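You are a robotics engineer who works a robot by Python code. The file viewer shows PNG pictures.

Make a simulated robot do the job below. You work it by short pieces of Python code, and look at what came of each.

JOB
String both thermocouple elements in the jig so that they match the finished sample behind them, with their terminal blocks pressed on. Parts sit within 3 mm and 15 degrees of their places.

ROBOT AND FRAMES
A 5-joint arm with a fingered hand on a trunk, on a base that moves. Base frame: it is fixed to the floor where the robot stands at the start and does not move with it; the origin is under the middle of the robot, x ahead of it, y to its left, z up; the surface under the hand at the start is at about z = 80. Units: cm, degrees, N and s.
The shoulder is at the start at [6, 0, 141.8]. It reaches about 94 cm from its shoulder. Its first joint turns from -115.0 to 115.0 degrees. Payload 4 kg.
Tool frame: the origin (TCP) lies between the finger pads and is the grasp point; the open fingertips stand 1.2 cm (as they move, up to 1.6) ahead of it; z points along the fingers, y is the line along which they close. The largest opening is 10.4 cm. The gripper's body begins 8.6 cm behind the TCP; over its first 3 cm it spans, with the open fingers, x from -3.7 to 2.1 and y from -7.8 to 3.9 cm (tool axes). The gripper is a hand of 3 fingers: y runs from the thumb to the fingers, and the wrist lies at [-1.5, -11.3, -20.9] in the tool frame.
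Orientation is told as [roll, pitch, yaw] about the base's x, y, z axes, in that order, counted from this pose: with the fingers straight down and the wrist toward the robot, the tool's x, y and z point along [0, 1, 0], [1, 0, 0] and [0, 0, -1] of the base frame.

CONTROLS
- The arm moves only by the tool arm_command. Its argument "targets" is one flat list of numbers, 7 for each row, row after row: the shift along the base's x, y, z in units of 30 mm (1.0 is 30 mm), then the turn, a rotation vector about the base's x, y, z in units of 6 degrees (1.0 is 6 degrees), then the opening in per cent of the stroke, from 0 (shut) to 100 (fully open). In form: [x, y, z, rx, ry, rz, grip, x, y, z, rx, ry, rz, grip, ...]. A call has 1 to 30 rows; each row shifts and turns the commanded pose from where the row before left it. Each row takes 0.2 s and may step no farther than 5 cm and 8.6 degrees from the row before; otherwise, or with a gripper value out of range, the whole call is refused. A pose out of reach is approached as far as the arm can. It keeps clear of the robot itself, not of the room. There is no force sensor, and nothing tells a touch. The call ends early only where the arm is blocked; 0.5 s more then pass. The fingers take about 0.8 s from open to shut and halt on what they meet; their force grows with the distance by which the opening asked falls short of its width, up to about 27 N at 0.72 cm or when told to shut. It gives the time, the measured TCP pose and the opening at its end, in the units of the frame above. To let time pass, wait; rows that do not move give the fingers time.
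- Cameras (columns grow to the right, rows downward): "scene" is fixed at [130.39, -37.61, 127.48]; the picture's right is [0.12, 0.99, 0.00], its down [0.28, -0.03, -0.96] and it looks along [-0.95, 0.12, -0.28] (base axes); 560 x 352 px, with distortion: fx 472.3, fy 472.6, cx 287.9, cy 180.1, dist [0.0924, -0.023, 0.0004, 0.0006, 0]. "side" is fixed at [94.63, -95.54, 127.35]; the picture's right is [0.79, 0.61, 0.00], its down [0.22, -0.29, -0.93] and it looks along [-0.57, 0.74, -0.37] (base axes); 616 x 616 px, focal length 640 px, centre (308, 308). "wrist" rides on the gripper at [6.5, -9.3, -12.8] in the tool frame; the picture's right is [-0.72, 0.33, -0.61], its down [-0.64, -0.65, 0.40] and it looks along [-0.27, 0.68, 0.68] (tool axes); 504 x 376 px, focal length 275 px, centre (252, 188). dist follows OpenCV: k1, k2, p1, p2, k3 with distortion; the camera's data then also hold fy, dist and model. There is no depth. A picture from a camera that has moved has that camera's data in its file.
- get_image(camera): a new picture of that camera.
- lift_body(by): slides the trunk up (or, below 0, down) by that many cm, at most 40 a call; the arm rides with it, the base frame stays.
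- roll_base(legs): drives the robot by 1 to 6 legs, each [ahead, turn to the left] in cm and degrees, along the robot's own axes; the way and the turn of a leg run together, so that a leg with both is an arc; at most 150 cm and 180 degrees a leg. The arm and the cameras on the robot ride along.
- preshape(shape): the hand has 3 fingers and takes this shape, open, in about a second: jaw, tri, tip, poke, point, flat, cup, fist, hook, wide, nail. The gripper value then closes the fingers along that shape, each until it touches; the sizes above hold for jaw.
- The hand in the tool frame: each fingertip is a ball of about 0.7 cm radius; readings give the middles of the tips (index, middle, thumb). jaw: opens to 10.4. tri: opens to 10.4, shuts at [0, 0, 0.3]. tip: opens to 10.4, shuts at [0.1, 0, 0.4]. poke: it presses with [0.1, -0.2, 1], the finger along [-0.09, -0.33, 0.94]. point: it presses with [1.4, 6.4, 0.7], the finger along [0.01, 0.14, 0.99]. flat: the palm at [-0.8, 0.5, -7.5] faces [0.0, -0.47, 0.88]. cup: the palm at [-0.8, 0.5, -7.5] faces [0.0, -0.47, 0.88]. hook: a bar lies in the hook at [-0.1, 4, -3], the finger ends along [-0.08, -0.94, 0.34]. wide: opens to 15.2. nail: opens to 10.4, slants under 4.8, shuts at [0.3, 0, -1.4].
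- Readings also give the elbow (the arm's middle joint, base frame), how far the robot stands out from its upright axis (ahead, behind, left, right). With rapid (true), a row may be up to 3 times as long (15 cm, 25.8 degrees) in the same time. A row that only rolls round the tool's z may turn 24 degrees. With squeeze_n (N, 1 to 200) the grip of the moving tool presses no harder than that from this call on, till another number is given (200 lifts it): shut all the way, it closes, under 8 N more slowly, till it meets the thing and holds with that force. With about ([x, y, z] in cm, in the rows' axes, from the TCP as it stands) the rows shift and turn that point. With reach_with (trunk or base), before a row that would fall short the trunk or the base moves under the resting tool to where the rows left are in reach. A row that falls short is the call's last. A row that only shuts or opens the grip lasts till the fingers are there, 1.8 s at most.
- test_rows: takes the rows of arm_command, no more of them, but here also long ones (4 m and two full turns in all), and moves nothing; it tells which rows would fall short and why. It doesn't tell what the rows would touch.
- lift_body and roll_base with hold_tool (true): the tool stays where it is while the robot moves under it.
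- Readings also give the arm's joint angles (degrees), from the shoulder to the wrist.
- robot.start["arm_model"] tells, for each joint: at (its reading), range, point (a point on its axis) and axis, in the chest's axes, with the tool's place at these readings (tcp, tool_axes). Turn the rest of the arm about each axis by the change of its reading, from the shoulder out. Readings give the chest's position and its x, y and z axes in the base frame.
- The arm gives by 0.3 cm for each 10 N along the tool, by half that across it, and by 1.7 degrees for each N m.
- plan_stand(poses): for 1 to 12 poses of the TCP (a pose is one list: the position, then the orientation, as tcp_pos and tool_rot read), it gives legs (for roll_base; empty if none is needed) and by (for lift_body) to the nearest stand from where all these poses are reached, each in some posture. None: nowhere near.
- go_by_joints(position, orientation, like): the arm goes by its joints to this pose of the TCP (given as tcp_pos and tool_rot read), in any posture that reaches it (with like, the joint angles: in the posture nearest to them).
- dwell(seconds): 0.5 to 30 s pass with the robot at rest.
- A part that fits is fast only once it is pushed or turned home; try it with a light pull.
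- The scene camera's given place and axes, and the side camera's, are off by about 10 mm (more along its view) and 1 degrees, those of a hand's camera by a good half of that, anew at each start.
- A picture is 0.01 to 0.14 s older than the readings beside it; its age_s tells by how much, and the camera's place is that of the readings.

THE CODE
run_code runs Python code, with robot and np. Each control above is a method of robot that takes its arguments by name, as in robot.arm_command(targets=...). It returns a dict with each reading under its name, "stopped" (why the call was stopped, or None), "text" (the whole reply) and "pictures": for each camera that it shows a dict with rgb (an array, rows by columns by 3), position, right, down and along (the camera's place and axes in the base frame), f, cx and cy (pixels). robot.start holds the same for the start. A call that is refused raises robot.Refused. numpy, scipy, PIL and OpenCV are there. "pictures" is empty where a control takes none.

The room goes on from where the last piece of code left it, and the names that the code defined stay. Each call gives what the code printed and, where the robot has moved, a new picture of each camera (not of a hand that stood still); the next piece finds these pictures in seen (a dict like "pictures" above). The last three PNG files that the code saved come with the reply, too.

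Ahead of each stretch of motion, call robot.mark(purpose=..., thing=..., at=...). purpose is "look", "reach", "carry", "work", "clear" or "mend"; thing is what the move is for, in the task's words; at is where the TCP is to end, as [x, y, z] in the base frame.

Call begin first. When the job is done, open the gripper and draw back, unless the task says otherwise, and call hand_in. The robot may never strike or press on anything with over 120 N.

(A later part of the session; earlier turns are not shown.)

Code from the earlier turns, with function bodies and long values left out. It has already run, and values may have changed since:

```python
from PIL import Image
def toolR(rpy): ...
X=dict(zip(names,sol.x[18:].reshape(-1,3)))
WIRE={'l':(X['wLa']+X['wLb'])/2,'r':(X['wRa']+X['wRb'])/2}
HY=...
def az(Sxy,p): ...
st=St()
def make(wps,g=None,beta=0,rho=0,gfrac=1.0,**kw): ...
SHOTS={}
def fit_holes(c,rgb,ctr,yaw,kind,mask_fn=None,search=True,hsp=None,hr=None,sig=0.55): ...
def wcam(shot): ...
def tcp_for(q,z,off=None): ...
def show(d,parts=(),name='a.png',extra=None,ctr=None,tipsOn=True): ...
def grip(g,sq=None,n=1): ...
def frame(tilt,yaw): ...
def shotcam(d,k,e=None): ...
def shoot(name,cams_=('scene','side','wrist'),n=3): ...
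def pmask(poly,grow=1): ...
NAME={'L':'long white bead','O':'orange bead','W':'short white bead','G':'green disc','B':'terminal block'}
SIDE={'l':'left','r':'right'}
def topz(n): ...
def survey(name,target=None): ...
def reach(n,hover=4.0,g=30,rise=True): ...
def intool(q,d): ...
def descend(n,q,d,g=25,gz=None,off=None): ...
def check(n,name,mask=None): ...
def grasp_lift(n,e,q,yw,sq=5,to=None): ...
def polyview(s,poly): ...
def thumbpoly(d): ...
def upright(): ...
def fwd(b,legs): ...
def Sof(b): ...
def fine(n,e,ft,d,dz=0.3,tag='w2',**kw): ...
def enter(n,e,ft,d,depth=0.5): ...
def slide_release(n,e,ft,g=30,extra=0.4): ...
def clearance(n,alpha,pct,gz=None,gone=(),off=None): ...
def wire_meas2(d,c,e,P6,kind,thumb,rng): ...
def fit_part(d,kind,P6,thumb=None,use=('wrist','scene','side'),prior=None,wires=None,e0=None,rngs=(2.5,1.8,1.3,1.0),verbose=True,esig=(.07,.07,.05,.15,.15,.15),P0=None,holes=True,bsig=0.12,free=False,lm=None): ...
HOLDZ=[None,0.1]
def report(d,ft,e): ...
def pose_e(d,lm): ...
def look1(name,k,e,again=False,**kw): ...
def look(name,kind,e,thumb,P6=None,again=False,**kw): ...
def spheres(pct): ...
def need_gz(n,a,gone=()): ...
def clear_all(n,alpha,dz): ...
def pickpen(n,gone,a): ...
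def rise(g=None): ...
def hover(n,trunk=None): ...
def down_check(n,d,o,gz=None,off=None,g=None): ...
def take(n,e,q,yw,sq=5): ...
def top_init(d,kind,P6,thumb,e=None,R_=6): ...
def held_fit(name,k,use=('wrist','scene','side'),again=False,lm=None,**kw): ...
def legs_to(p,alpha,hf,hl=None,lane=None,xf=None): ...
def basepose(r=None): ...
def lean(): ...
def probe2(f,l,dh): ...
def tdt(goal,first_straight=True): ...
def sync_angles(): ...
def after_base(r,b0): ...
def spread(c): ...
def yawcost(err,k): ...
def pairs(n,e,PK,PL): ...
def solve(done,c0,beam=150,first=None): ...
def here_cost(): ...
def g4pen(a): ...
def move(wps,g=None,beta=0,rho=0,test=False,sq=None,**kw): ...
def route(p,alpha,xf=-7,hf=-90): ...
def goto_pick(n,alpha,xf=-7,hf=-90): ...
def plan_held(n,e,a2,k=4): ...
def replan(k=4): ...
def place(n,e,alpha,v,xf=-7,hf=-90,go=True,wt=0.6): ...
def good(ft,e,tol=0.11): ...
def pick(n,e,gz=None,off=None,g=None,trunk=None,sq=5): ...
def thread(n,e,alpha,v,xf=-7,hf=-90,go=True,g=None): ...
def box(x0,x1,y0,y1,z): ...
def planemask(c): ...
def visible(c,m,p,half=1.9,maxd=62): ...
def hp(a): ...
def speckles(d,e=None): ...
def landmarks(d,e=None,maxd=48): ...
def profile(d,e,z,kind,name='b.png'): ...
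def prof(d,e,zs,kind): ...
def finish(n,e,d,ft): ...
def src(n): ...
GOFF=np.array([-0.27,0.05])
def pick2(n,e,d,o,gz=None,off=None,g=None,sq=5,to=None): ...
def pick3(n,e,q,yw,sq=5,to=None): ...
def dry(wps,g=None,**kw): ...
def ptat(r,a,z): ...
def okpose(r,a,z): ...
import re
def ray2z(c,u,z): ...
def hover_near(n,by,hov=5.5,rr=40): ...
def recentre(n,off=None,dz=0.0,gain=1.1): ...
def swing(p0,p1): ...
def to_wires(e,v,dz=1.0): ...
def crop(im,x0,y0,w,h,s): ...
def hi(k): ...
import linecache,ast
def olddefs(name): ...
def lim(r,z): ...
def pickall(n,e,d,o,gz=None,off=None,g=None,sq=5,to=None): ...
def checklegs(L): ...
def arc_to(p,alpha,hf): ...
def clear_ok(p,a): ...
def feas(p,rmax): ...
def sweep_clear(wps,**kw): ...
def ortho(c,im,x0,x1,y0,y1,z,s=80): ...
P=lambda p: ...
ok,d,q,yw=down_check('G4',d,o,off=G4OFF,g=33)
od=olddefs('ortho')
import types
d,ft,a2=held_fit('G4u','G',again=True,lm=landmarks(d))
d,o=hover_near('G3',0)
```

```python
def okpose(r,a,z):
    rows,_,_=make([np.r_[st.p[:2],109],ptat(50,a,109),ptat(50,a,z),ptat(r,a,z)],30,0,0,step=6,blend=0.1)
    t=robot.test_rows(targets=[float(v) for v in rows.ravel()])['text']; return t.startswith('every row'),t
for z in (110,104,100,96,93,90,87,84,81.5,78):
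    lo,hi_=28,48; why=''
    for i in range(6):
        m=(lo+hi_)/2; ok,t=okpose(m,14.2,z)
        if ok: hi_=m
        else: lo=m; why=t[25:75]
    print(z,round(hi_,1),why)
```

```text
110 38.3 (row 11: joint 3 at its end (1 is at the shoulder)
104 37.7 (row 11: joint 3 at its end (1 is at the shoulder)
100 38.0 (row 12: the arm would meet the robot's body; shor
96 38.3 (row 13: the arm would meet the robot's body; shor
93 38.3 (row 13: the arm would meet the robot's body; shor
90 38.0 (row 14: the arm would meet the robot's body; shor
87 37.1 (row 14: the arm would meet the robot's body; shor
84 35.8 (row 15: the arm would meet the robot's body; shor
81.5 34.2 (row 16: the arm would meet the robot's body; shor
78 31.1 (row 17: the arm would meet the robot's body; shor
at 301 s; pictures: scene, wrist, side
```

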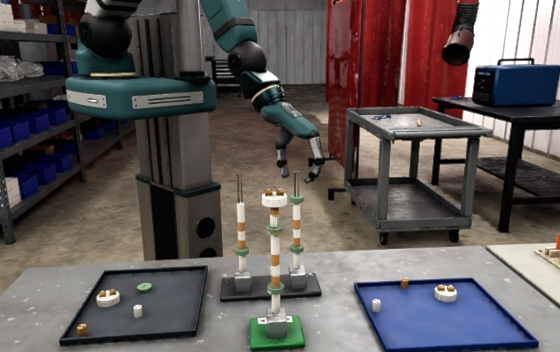

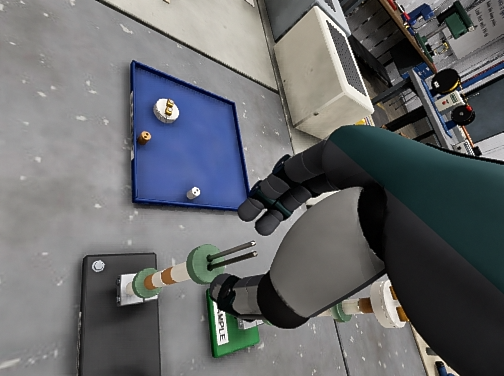

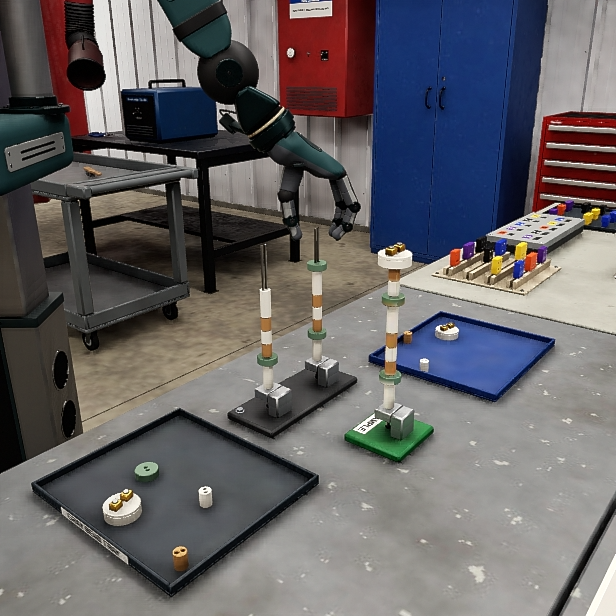

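```python
d,o=hover_near('G3',5,rr=42); print(o['G3'],HY['G3'])
ok,d,q,yw=down_check('G3',d,o,off=GOFF,g=34); st.last=(d,q,yw); print(ok)
if ok: res=pick3('G3','r',q,yw,to=ptat(44,14,0)[:2])
```

```text
t 302.4 tcp [41.95, -25.17, 109.04] cmd [ 41.95 -25.17 109.04] rot [-3.3, 0.3, 51.4] gap 4.15 base [0.74, -61.8, -52.3] chest [0.92, -61.86, 135.87] J [-99.0, 39.6, 0.0, 112.3, 0.0, -8.7, -5.7] 
base [  0.893 -61.887 -52.076] lean [0.011 0.011]
beta,rho [-0.173 -5.682] rest [-0.07  -0.075 -0.071]
t 305.8 tcp [39.7, -56.26, 86.96] cmd [ 39.861 -56.182  86.864] rot [-0.1, 0.4, 14.5] gap 4.14 base [0.74, -61.8, -52.3] chest [0.92, -61.87, 135.87] J [-66.2, 72.2, 0.0, 126.9, 0.0, -55.8, -0.4] 
{'G3': ([-0.04, -0.01], 161.4, 0.04)}
(array([ 39.794, -56.31 ,  81.366]), np.float64(161.4314727375167), np.float64(0.04372226795083196), np.float64(20.86787733429773)) 161.02608941705245
clearance {'B2': 3.15, 'W4': 3.32, 'rim': 3.88}
t 307.4 tcp [39.82, -56.13, 81.6] cmd [ 39.859 -55.975  81.504] rot [-0.1, 0.3, 14.5] gap 3.71 base [0.74, -61.8, -52.3] chest [0.89, -61.87, 135.88] J [-66.5, 81.5, 0.0, 118.5, 0.0, -56.7, -0.1] 
part in tool [-0.279 -0.062  0.171] yaw 161.3 err 0.1
True
hold before closing [-0.278 -0.056  1.171]
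t 308.1 tcp [39.87, -56.12, 81.64] cmd [ 39.859 -55.975  81.504] rot [0.0, 0.2, 14.5] gap 2.64 base [0.75, -61.8, -52.3] chest [0.91, -61.87, 135.87] J [-66.5, 81.5, 0.0, 118.5, 0.0, -56.8, -0.1] 
[[0.6, 2.09, 0.39], [-1.13, 1.79, 0.32], [0.02, -2.1, 0.24]]
t 310.6 tcp [47.15, -56.11, 108.74] cmd [ 47.301 -55.948 108.671] rot [-0.2, 0.3, 12.3] gap 0.02 base [0.74, -61.8, -52.3] chest [0.91, -61.87, 135.87] J [-64.1, 30.5, 0.0, 135.6, 0.0, -22.7, -0.4] 
top shift [ 0.004 -0.046  0.   ] dyaw 0 score 367
P6 [ 47.123 -56.412 107.421   0.554   0.411 159.103] sd [0.055 0.047 0.031 0.809 0.782 4.   ] e [ 0.045 -0.15  -0.001  0.17  -0.11   0.055] n [41, 9, 18] None ['O6', 'W4', 3] {('scene', 'bot'): -0.35, ('side', 'bot'): 0.38}
hold [-0.192 -0.05   1.238] tilt [0.554 0.411] yaw change in grip -0.0 needed bearing -58.1
upright [0. 0.] bearing -58.053192934703006
[(38.3, [-7.0, 30.0, -90.0], -52.2), (40.6, [-7.0, 31.0, -75.0], -53.6), (40.8, [-7.0, 31.0, -60.0], -54.7), (41.0, [-2.0, 23.0, -30.0], -56.8)]
W1 l [-7.0, -6.0, -90.0, -2.0] [1.0, -61.0, -52.0, 45.0, 0.0]
W4 r [1.0, -61.0, -52.0, 11.0] [-7.0, 14.0, -90.0, -44.0, 1.0]
O1 l [-7.0, 14.0, -90.0, -14.0] [-7.0, -28.0, -90.0, 8.0, -1.0]
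O6 r [-7.0, -28.0, -90.0, -27.0] [-7.0, -28.0, -90.0, -5.0, 1.0]
at 311 s; pictures: scene, wrist, side, b.png, a.png
```

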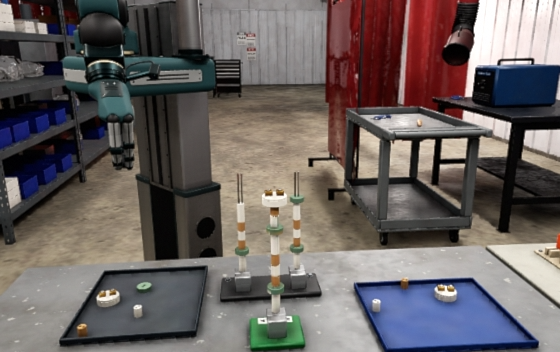

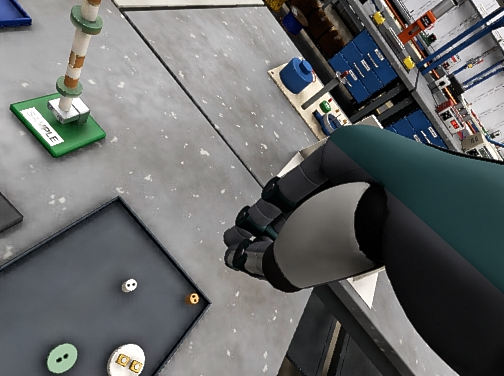

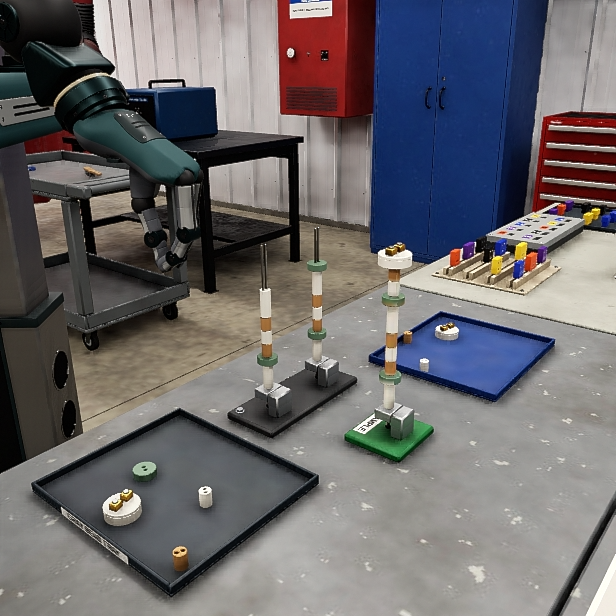

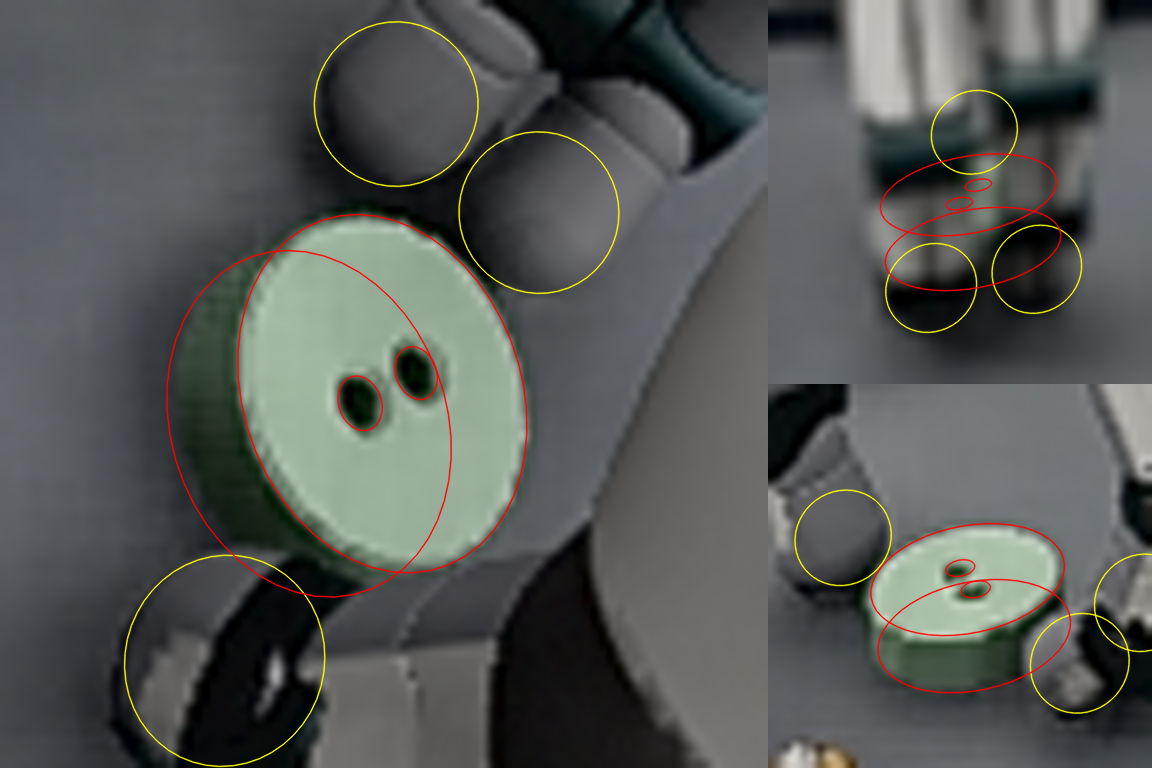

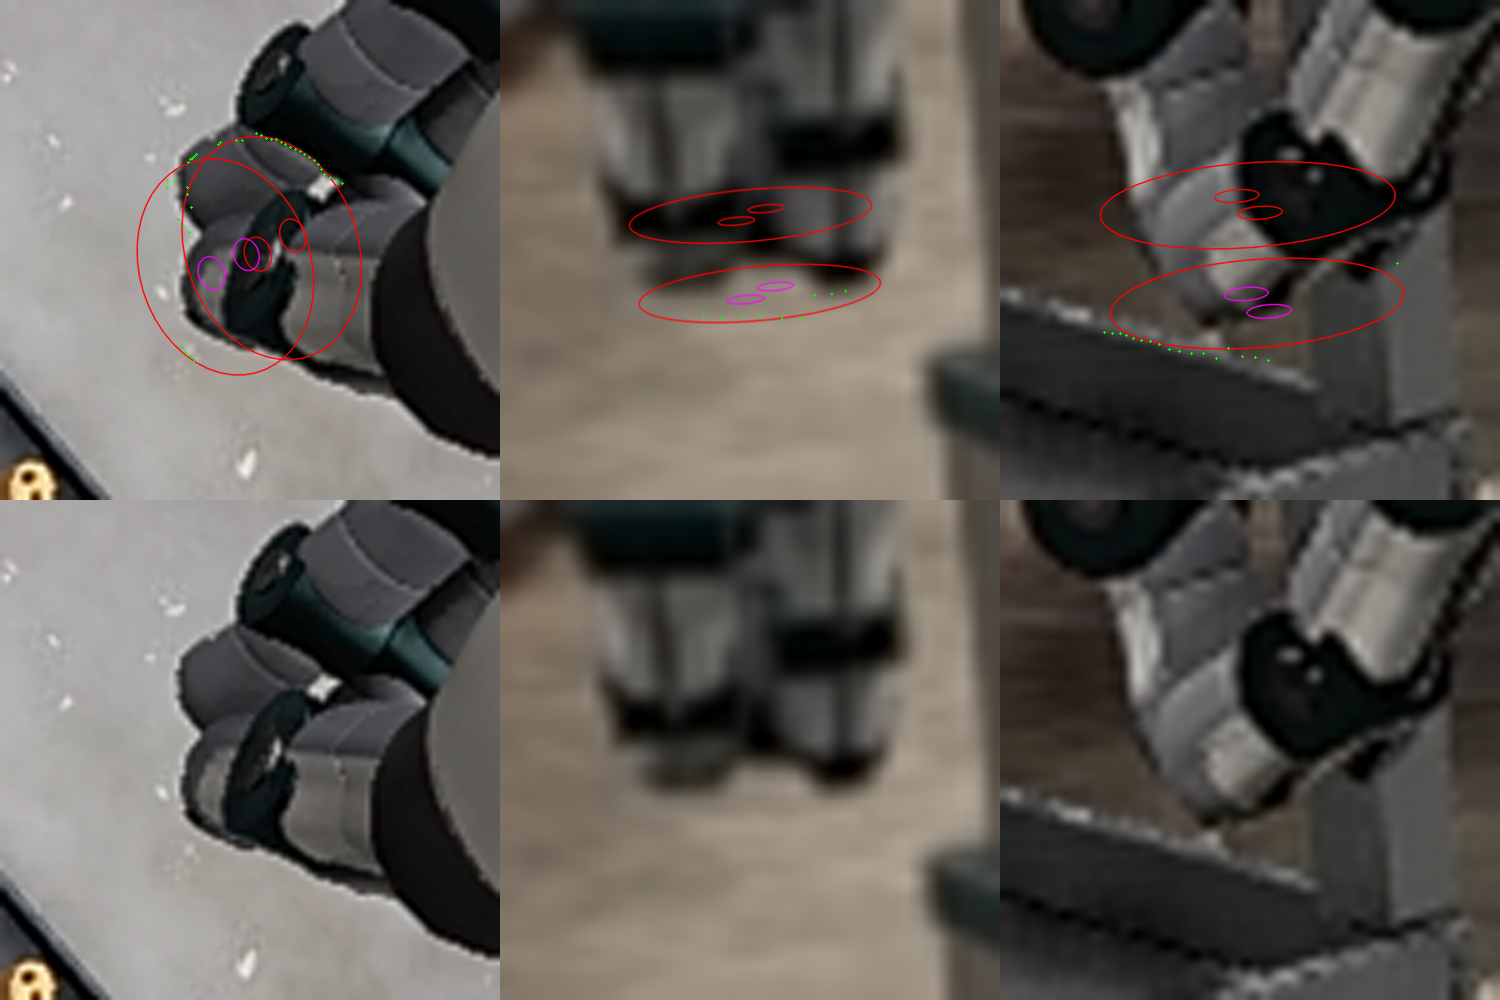

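```python
st.held=None; HOLDZ[0]=None
d=SHOTS['G3u']; lm=landmarks(d); e0=pose_e(d,lm); c=shotcam(d,'wrist',e0)
q,yw,e=fit_holes(c,d['wrist']['rgb'],X['G3']+[0,-0.2,0],HY['G3'],'G'); print(q,q-X['G3'],yw,e)
for k in ('G1g','G2g','G4g','G3g'):
    s_=SHOTS[k]; print(k,s_['cmd'],s_['r']['tcp_pos'],s_['r']['finger_gap'])
for i,t in enumerate(st.log):
    m=re.search(r'clock: ([\d.]+)',t)
    if any(abs(float(m.group(1))-x)<0.06 for x in (159.4,160.1,286.7,287.4,307.4,308.1)): print(t.split('joint')[0].replace('\n',' | '))
Image.fromarray(np.vstack([np.hstack([crop(SHOTS[k][cn]['rgb'],*b,10) for k in ('G3h','G3u')]) for cn,b in (('side',(120,450,180,490)),('scene',(115,270,175,300)))])).save('a.png')
```

```text
[ 39.565 -56.41   81.366] [-0.265 -0.108  0.   ] 159.57117692412743 0.05074454575783324
G1g [49.498 -6.896 81.446] [49.547 -6.754 81.526] 3.6
G2g [55.31   5.845 81.556] [55.171  5.736 81.564] 3.63
G4g [ 35.931 -62.43   81.64 ] [ 35.852 -62.468  81.676] 3.45
G3g [ 39.859 -55.975  81.504] [ 39.811 -55.95   81.534] 3.71
clock: 159.4 | tcp_pos: [55.23, 5.74, 81.69] | tool_rot: [0.2, -0.1, -9.2] | finger_gap: 3.63 | shape: jaw | fingertips: [[0.57, 2.3, 0.36], [-1.07, 2.44, 0.45], [0.04, -2.52, 0.26]] | 
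clock: 160.1 | tcp_pos: [55.21, 5.75, 81.72] | tool_rot: [0.2, -0.1, -9.2] | finger_gap: 2.44 | shape: jaw | fingertips: [[0.6, 1.75, 0.42], [-1.08, 1.72, 0.39], [-0.01, -2.05, 0.25]] | 
clock: 286.7 | tcp_pos: [35.98, -62.56, 81.56] | tool_rot: [0.3, 0.1, -33.1] | finger_gap: 3.45 | shape: jaw | fingertips: [[0.59, 2.36, 0.43], [-1.09, 2.37, 0.49], [-0.07, -2.59, 0.34]] | 
clock: 287.4 | tcp_pos: [35.79, -62.44, 81.67] | tool_rot: [0.3, 0.1, -33.1] | finger_gap: 1.93 | shape: jaw | fingertips: [[0.59, 1.62, 0.45], [-1.11, 1.71, 0.52], [0.0, -2.12, 0.33]] | 
clock: 307.4 | tcp_pos: [39.82, -56.13, 81.6] | tool_rot: [-0.1, 0.3, 14.5] | finger_gap: 3.71 | shape: jaw | fingertips: [[0.55, 2.43, 0.45], [-1.1, 2.48, 0.4], [0.02, -2.57, 0.32]] | 
clock: 308.1 | tcp_pos: [39.87, -56.12, 81.64] | tool_rot: [0.0, 0.2, 14.5] | finger_gap: 2.64 | shape: jaw | fingertips: [[0.6, 2.09, 0.39], [-1.13, 1.79, 0.32], [0.02, -2.1, 0.24]] |
at 311 s; pictures: a.png
```

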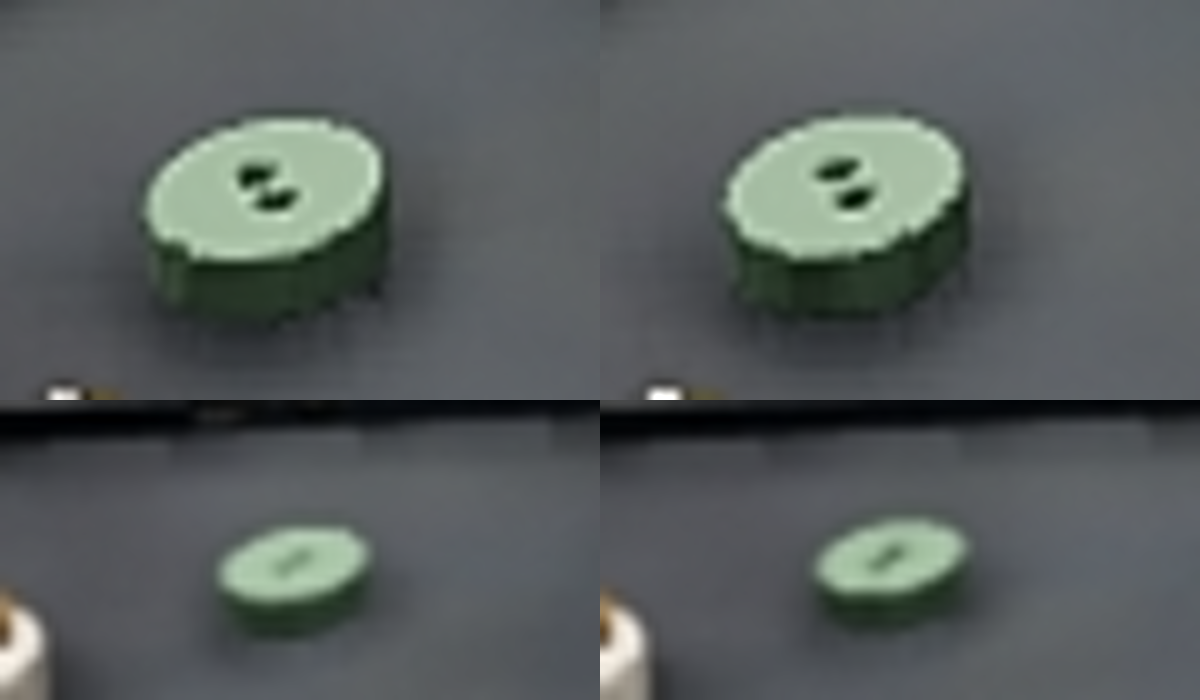

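```python
n='G3'; X[n]=q.copy(); HY[n]=159.6
robot.mark(purpose='mend',thing='green disc that slipped from the grasp',at=[float(q[0]),float(q[1]),81.6])
a_,r_=az(st.S,q); p=tcp_for(q,85.0,GOFF)
move([ptat(40.5,a_,97),p],g=40,step=4.0,blend=4.0)
d=shoot(n+'h'); o=survey(n+'h',n); q=o[n][0]
corr=d['cmd']-d['r']['tcp_pos']; p=tcp_for(q,81.63,GOFF)+corr*[1,1,0]
move([np.r_[p[:2],(p[2]+st.p[2])/2],p],g=34,step=1.5,blend=1.5)
d=shoot(n+'g'); q,yw,e=fit_holes(wcam(d),d['wrist']['rgb'],np.r_[q[:2],topz(n)],HY[n],n[0],mask_fn=pmask(thumbpoly(d))); t=intool(q,d)
print('part in tool',t,'yaw',round(yw,1),'err',round(e,2),d['r']['tcp_pos']); show(d,[(q,yw,n[0])],ctr=q+[0,0,1],name='b.png'); st.last=(d,q,yw)
if np.abs(t[:2]-GOFF).max()<0.15:
    R=toolR(d['r']['tool_rot']); st.hold=(intool(q-[0,0,1.0],d),R.T@frame((0,0),yw)); r=grip(0,5,n=3)
```

```text
t 312.8 tcp [39.16, -56.29, 85.18] cmd [ 39.45  -56.161  85.   ] rot [-0.2, 0.2, 14.5] gap 4.18 base [0.74, -61.8, -52.3] chest [0.91, -61.87, 135.87] J [-66.3, 75.7, 0.0, 124.7, 0.0, -57.1, -0.3] 
{'G3': ([0.0, -0.16], 160.1, 0.06)}
t 314.2 tcp [39.43, -56.23, 81.66] cmd [ 39.613 -56.049  81.63 ] rot [-0.1, 0.2, 14.5] gap 3.66 base [0.74, -61.8, -52.3] chest [0.91, -61.87, 135.87] J [-66.5, 81.5, 0.0, 119.1, 0.0, -57.3, -0.1] 
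part in tool [-0.303  0.022  0.336] yaw 160.5 err 0.1 [ 39.413 -56.217  81.699]
t 315.7 tcp [39.41, -56.24, 81.66] cmd [ 39.613 -56.049  81.63 ] rot [-0.1, 0.2, 14.5] gap 2.08 base [0.74, -61.8, -52.3] chest [0.91, -61.87, 135.87] J [-66.5, 81.5, 0.0, 119.1, 0.0, -57.3, -0.1] 
[[0.53, 1.7, 0.34], [-1.12, 1.71, 0.39], [0.06, -2.01, 0.25]]
at 316 s; pictures: scene, wrist, side, b.png
```

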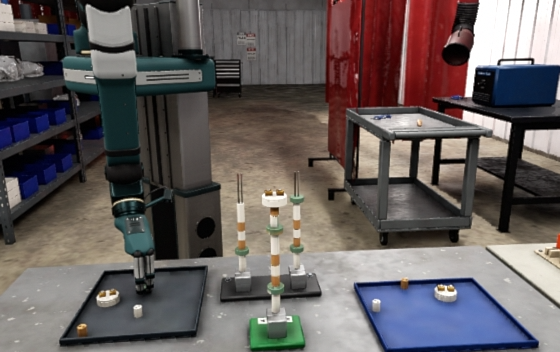

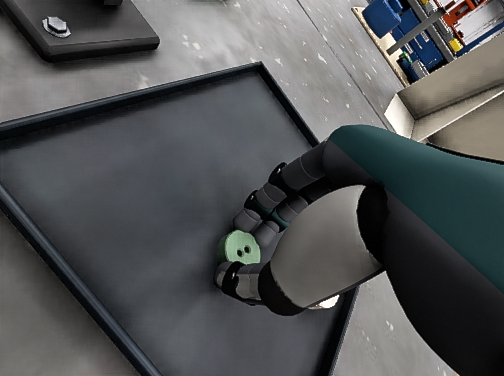

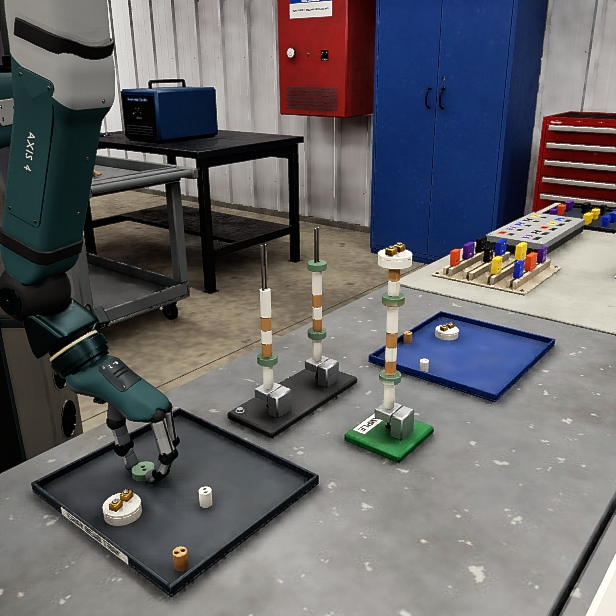

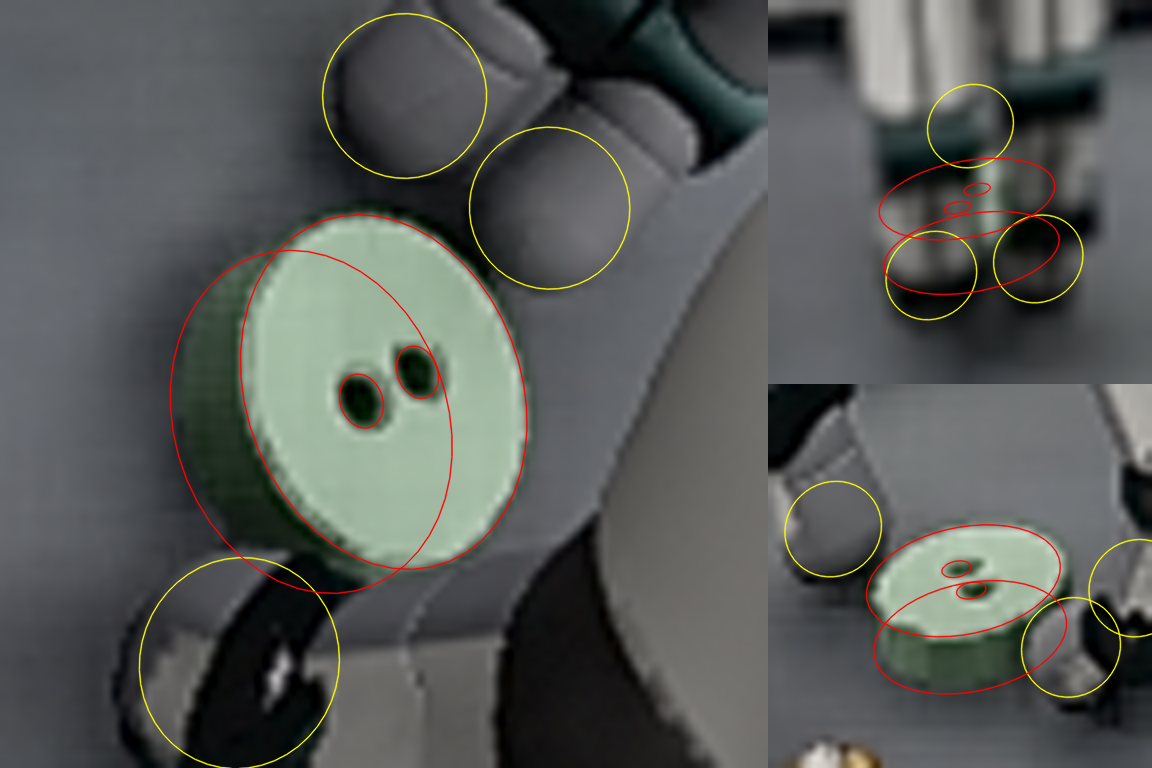

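```python
def lift_held(n,e,to=None):
    k=n[0]; st.held=n
    robot.mark(purpose='carry',thing=NAME[k]+' to the '+SIDE[e]+' element',at=[float(v) for v in WIRE[e]])
    move([st.p+[0,0,4],np.r_[st.p[:2] if to is None else to,107.5+st.hold[0][2]]],step=3.2)
    HOLDZ[:]=[st.hold[0][2],0.12]
    d=shoot(n+'u'); d,ft,a2=held_fit(n+'u',k,again=True,lm=landmarks(d)); v,a2u=upright()
    if k=='G': v=np.zeros(2)
    else: a2=a2u
    print('upright',v,'bearing',a2); return v,a2,plan_held(n,e,a2)
res=lift_held('G3','r',to=ptat(44,14,0)[:2])
```

```text
t 318.3 tcp [47.16, -56.18, 108.83] cmd [ 47.301 -55.948 108.836] rot [-0.4, 0.1, 12.5] gap 2.02 base [0.74, -61.8, -52.3] chest [0.91, -61.87, 135.87] J [-64.0, 30.1, 0.0, 135.9, 0.0, -22.9, -0.7] 
top shift [-0.127 -0.097  0.   ] dyaw 0 score 2077
P6 [ 47.119 -56.464 107.541   0.324  -0.354 158.532] sd [0.048 0.04  0.03  0.496 0.507 1.242] e [-0.105  0.022 -0.039  0.013  0.057  0.019] n [124, 4, 29] None ['O6', 'W4', 3] {('wrist', 'top'): -0.19, ('wrist', 'side'): 0.26, ('scene', 'bot'): -0.3}
hold [-0.35  -0.014  1.424] tilt [ 0.324 -0.354] yaw change in grip 0.0 needed bearing -57.3
upright [0. 0.] bearing -57.32088934427547
[(37.8, [-7.0, 30.0, -90.0], -52.2), (40.2, [-7.0, 31.0, -75.0], -53.6), (40.4, [-7.0, 29.0, -60.0], -53.8), (40.7, [-7.0, 26.0, -40.0], -54.1)]
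W1 l [-7.0, -6.0, -90.0, -2.0] [1.0, -61.0, -52.0, 45.0, 0.0]
W4 r [1.0, -61.0, -52.0, 11.0] [-7.0, 14.0, -90.0, -44.0, 1.0]
O1 l [-7.0, 14.0, -90.0, -14.0] [-7.0, -28.0, -90.0, 8.0, -1.0]
O6 r [-7.0, -28.0, -90.0, -27.0] [-7.0, -28.0, -90.0, -5.0, 1.0]
at 318 s; pictures: scene, wrist, side, a.png
```

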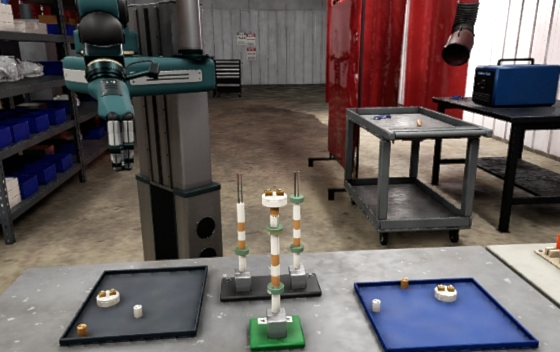

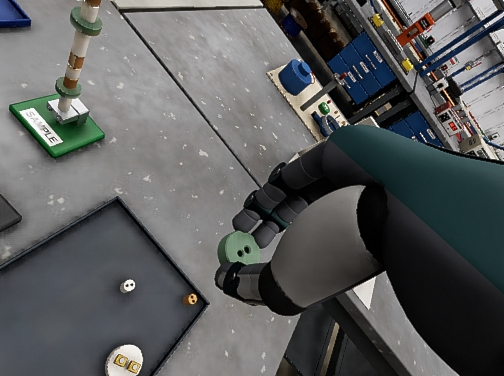

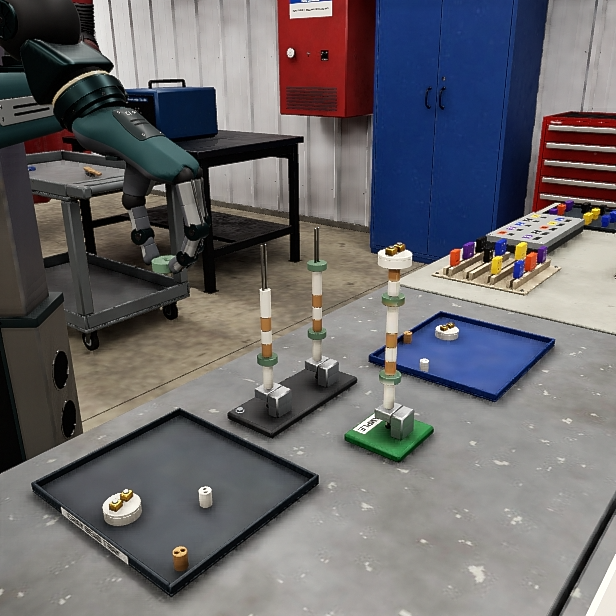

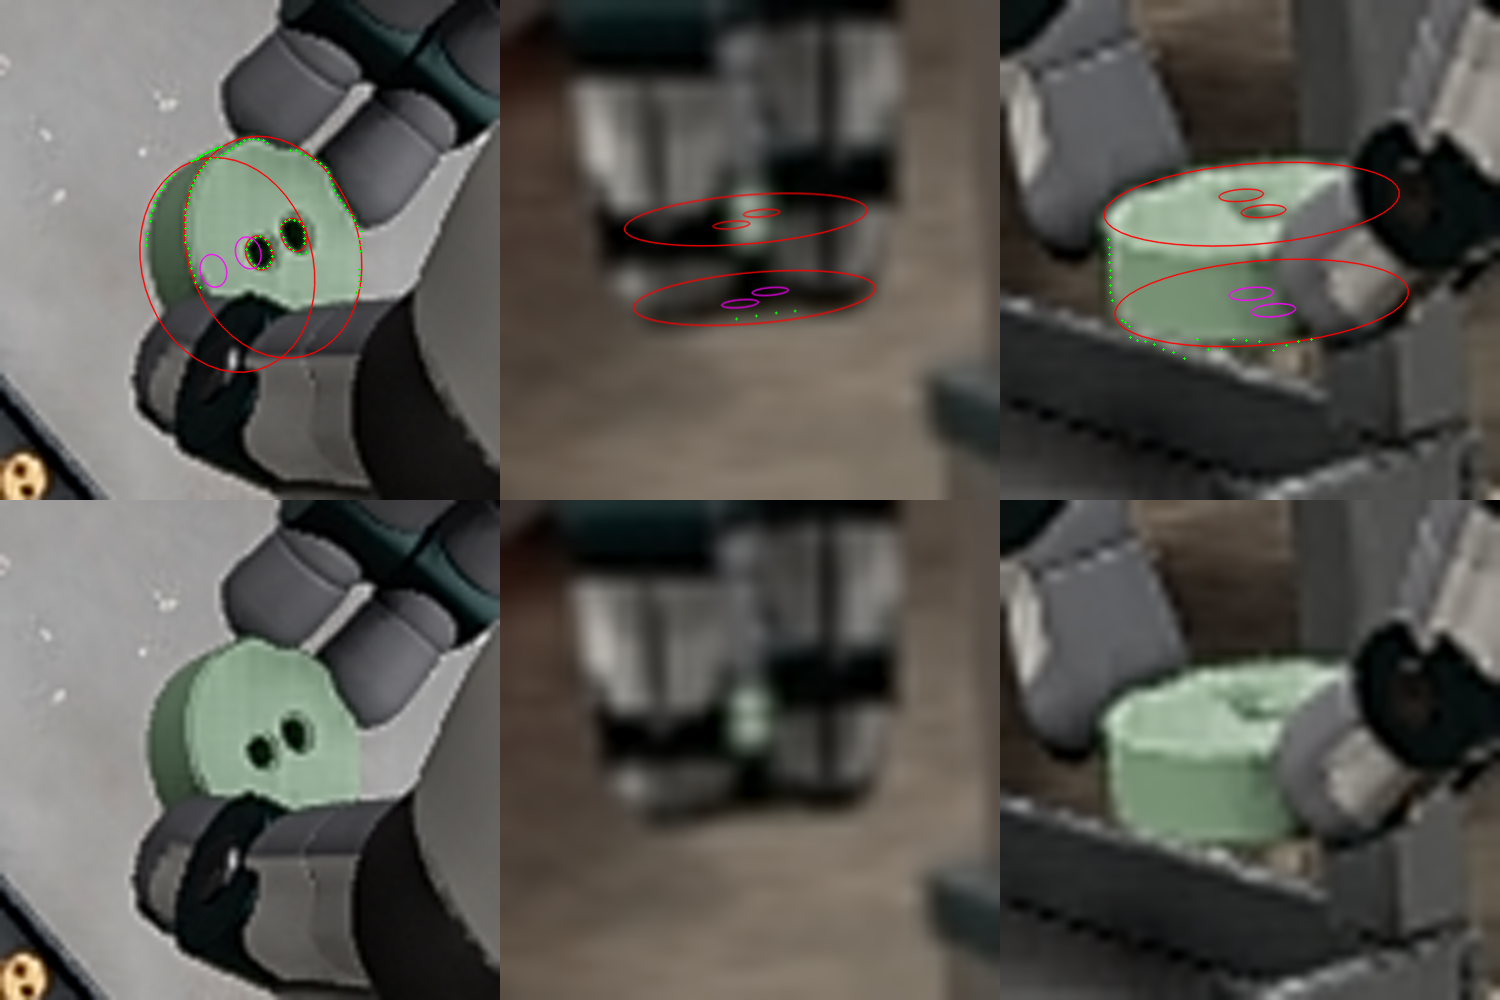

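```python
pl=thread('G3','r',-51.9,np.array([0.0,3.5]))
```

```text
legs [[-24.7, -37.9], [-68.4, 0.0]] end [ -7.026  29.438 -89.979] bearing -51.9 r 77.5 j1 -38.1
t 323.9 tcp [33.41, 5.6, 108.74] cmd [ 33.41   5.6  108.74] rot [-0.1, 0.2, -25.8] gap 2.18 base [-6.46, 29.63, -90.2] chest [-6.63, 29.34, 135.82] J [-64.1, 30.3, 0.0, 135.8, 0.0, -23.0, -0.2] 
base [ -6.657  29.394 -90.143] lean [ 0.011 -0.023]
beta,rho [-0.2   -0.092] rest [ 0.04 -0.02  0.03]
t 326.9 tcp [42.28, -36.49, 107.39] cmd [ 42.21  -36.399 107.229] rot [2.3, 0.0, -54.8] gap 2.03 base [-6.46, 29.61, -90.2] chest [-6.62, 29.37, 135.82] J [-38.1, 71.6, 0.0, 49.0, 0.0, 22.3, 3.6] 
bearing (np.float64(-51.83717328421571), np.float64(77.1724954200349))
P6 [ 42.059 -36.614 105.983   1.035  -0.6    93.601] sd [0.021 0.047 0.039 0.531 0.604 1.289] e [ 0.048 -0.012  0.044  0.042  0.043  0.028] n [120, 11, 5] 26 [7] {('scene', 'bot'): -0.18}
offset [ 0.101 -0.055  1.29 ] tilt [ 1.035 -0.6  ] yaw err 4.9 hold [-0.382 -0.069  1.351] was [-0.35  -0.014  1.424]
cmd [ 42.086 -36.372 106.247] beta,rho [0.12  5.762] expect [ 41.958 -36.559 104.993   1.737  -1.796  91.641]
t 327.7 tcp [42.19, -36.42, 106.39] cmd [ 42.086 -36.372 106.247] rot [3.5, -0.1, -56.9] gap 2.12 base [-6.46, 29.61, -90.2] chest [-6.63, 29.36, 135.82] J [-37.9, 72.4, 0.0, 49.4, 0.0, 21.0, 5.7] 
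P6 [ 41.96  -36.576 104.978   1.616  -0.821  93.831] sd [0.023 0.06  0.039 0.559 0.648 1.397] e [ 0.152 -0.029  0.115 -0.039  0.004  0.018] n [118, 10, 4] 14 [7] {('side', 'bot'): -0.15}
offset [ 0.002 -0.017  0.285] tilt [ 1.616 -0.821] yaw err 5.1 hold [-0.409 -0.027  1.402] was [-0.382 -0.069  1.351]
cmd [ 42.084 -36.355 106.132] beta,rho [0.12  5.762] expect [ 41.958 -36.559 104.863   1.616  -0.82   93.838]
t 329.2 tcp [42.03, -36.53, 105.5] cmd [ 42.084 -36.355 105.462] rot [3.4, -0.2, -56.9] gap 2.17 base [-6.46, 29.61, -90.2] chest [-6.62, 29.35, 135.82] J [-37.9, 73.0, 0.0, 49.4, 0.0, 20.3, 5.7] 
P6 [ 42.009 -36.596 104.265   2.529  -2.811  85.565] sd [0.035 0.059 0.042 0.528 0.615 1.37 ] e [ 0.05  -0.005  0.027  0.025  0.056 -0.015] n [111, 10, 3] 9 [7] {('side', 'bot'): -0.17}
offset [ 0.051 -0.037 -0.429] tilt [ 2.529 -2.811] yaw err -3.1 hold [-0.285 -0.041  1.284] was [-0.409 -0.027  1.402]
ENTERED
t 330.0 tcp [42.19, -36.32, 104.21] cmd [ 42.054 -36.332 104.091] rot [3.4, -0.2, -56.9] gap 2.18 base [-6.46, 29.61, -90.2] chest [-6.62, 29.36, 135.82] J [-37.8, 74.8, 0.0, 48.2, 0.0, 19.7, 5.6] 
t 331.1 tcp [42.17, -36.31, 104.18] cmd [ 42.054 -36.332 104.091] rot [3.4, -0.1, -56.9] gap 3.85 base [-6.46, 29.61, -90.2] chest [-6.63, 29.36, 135.82] J [-37.9, 74.9, 0.0, 48.1, 0.0, 19.7, 5.6] 
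[[0.71, 2.59, 0.33], [-1.01, 2.78, 0.34], [0.01, -2.72, 0.31]]
{'l': 99.75000000000001, 'r': 99.75000000000001}
27.6
W1 l [-7.0, -6.0, -90.0, -2.0] [1.0, -61.0, -52.0, 45.0, 0.0]
W4 r [1.0, -61.0, -52.0, 11.0] [-7.0, 14.0, -90.0, -44.0, 1.0]
O1 l [-7.0, 14.0, -90.0, -14.0] [-7.0, -28.0, -90.0, 8.0, -1.0]
O6 r [-7.0, -28.0, -90.0, -27.0] [-7.0, -28.0, -90.0, -5.0, 1.0]
at 331 s; pictures: scene, wrist, side, c.png, a.png, b.png
```

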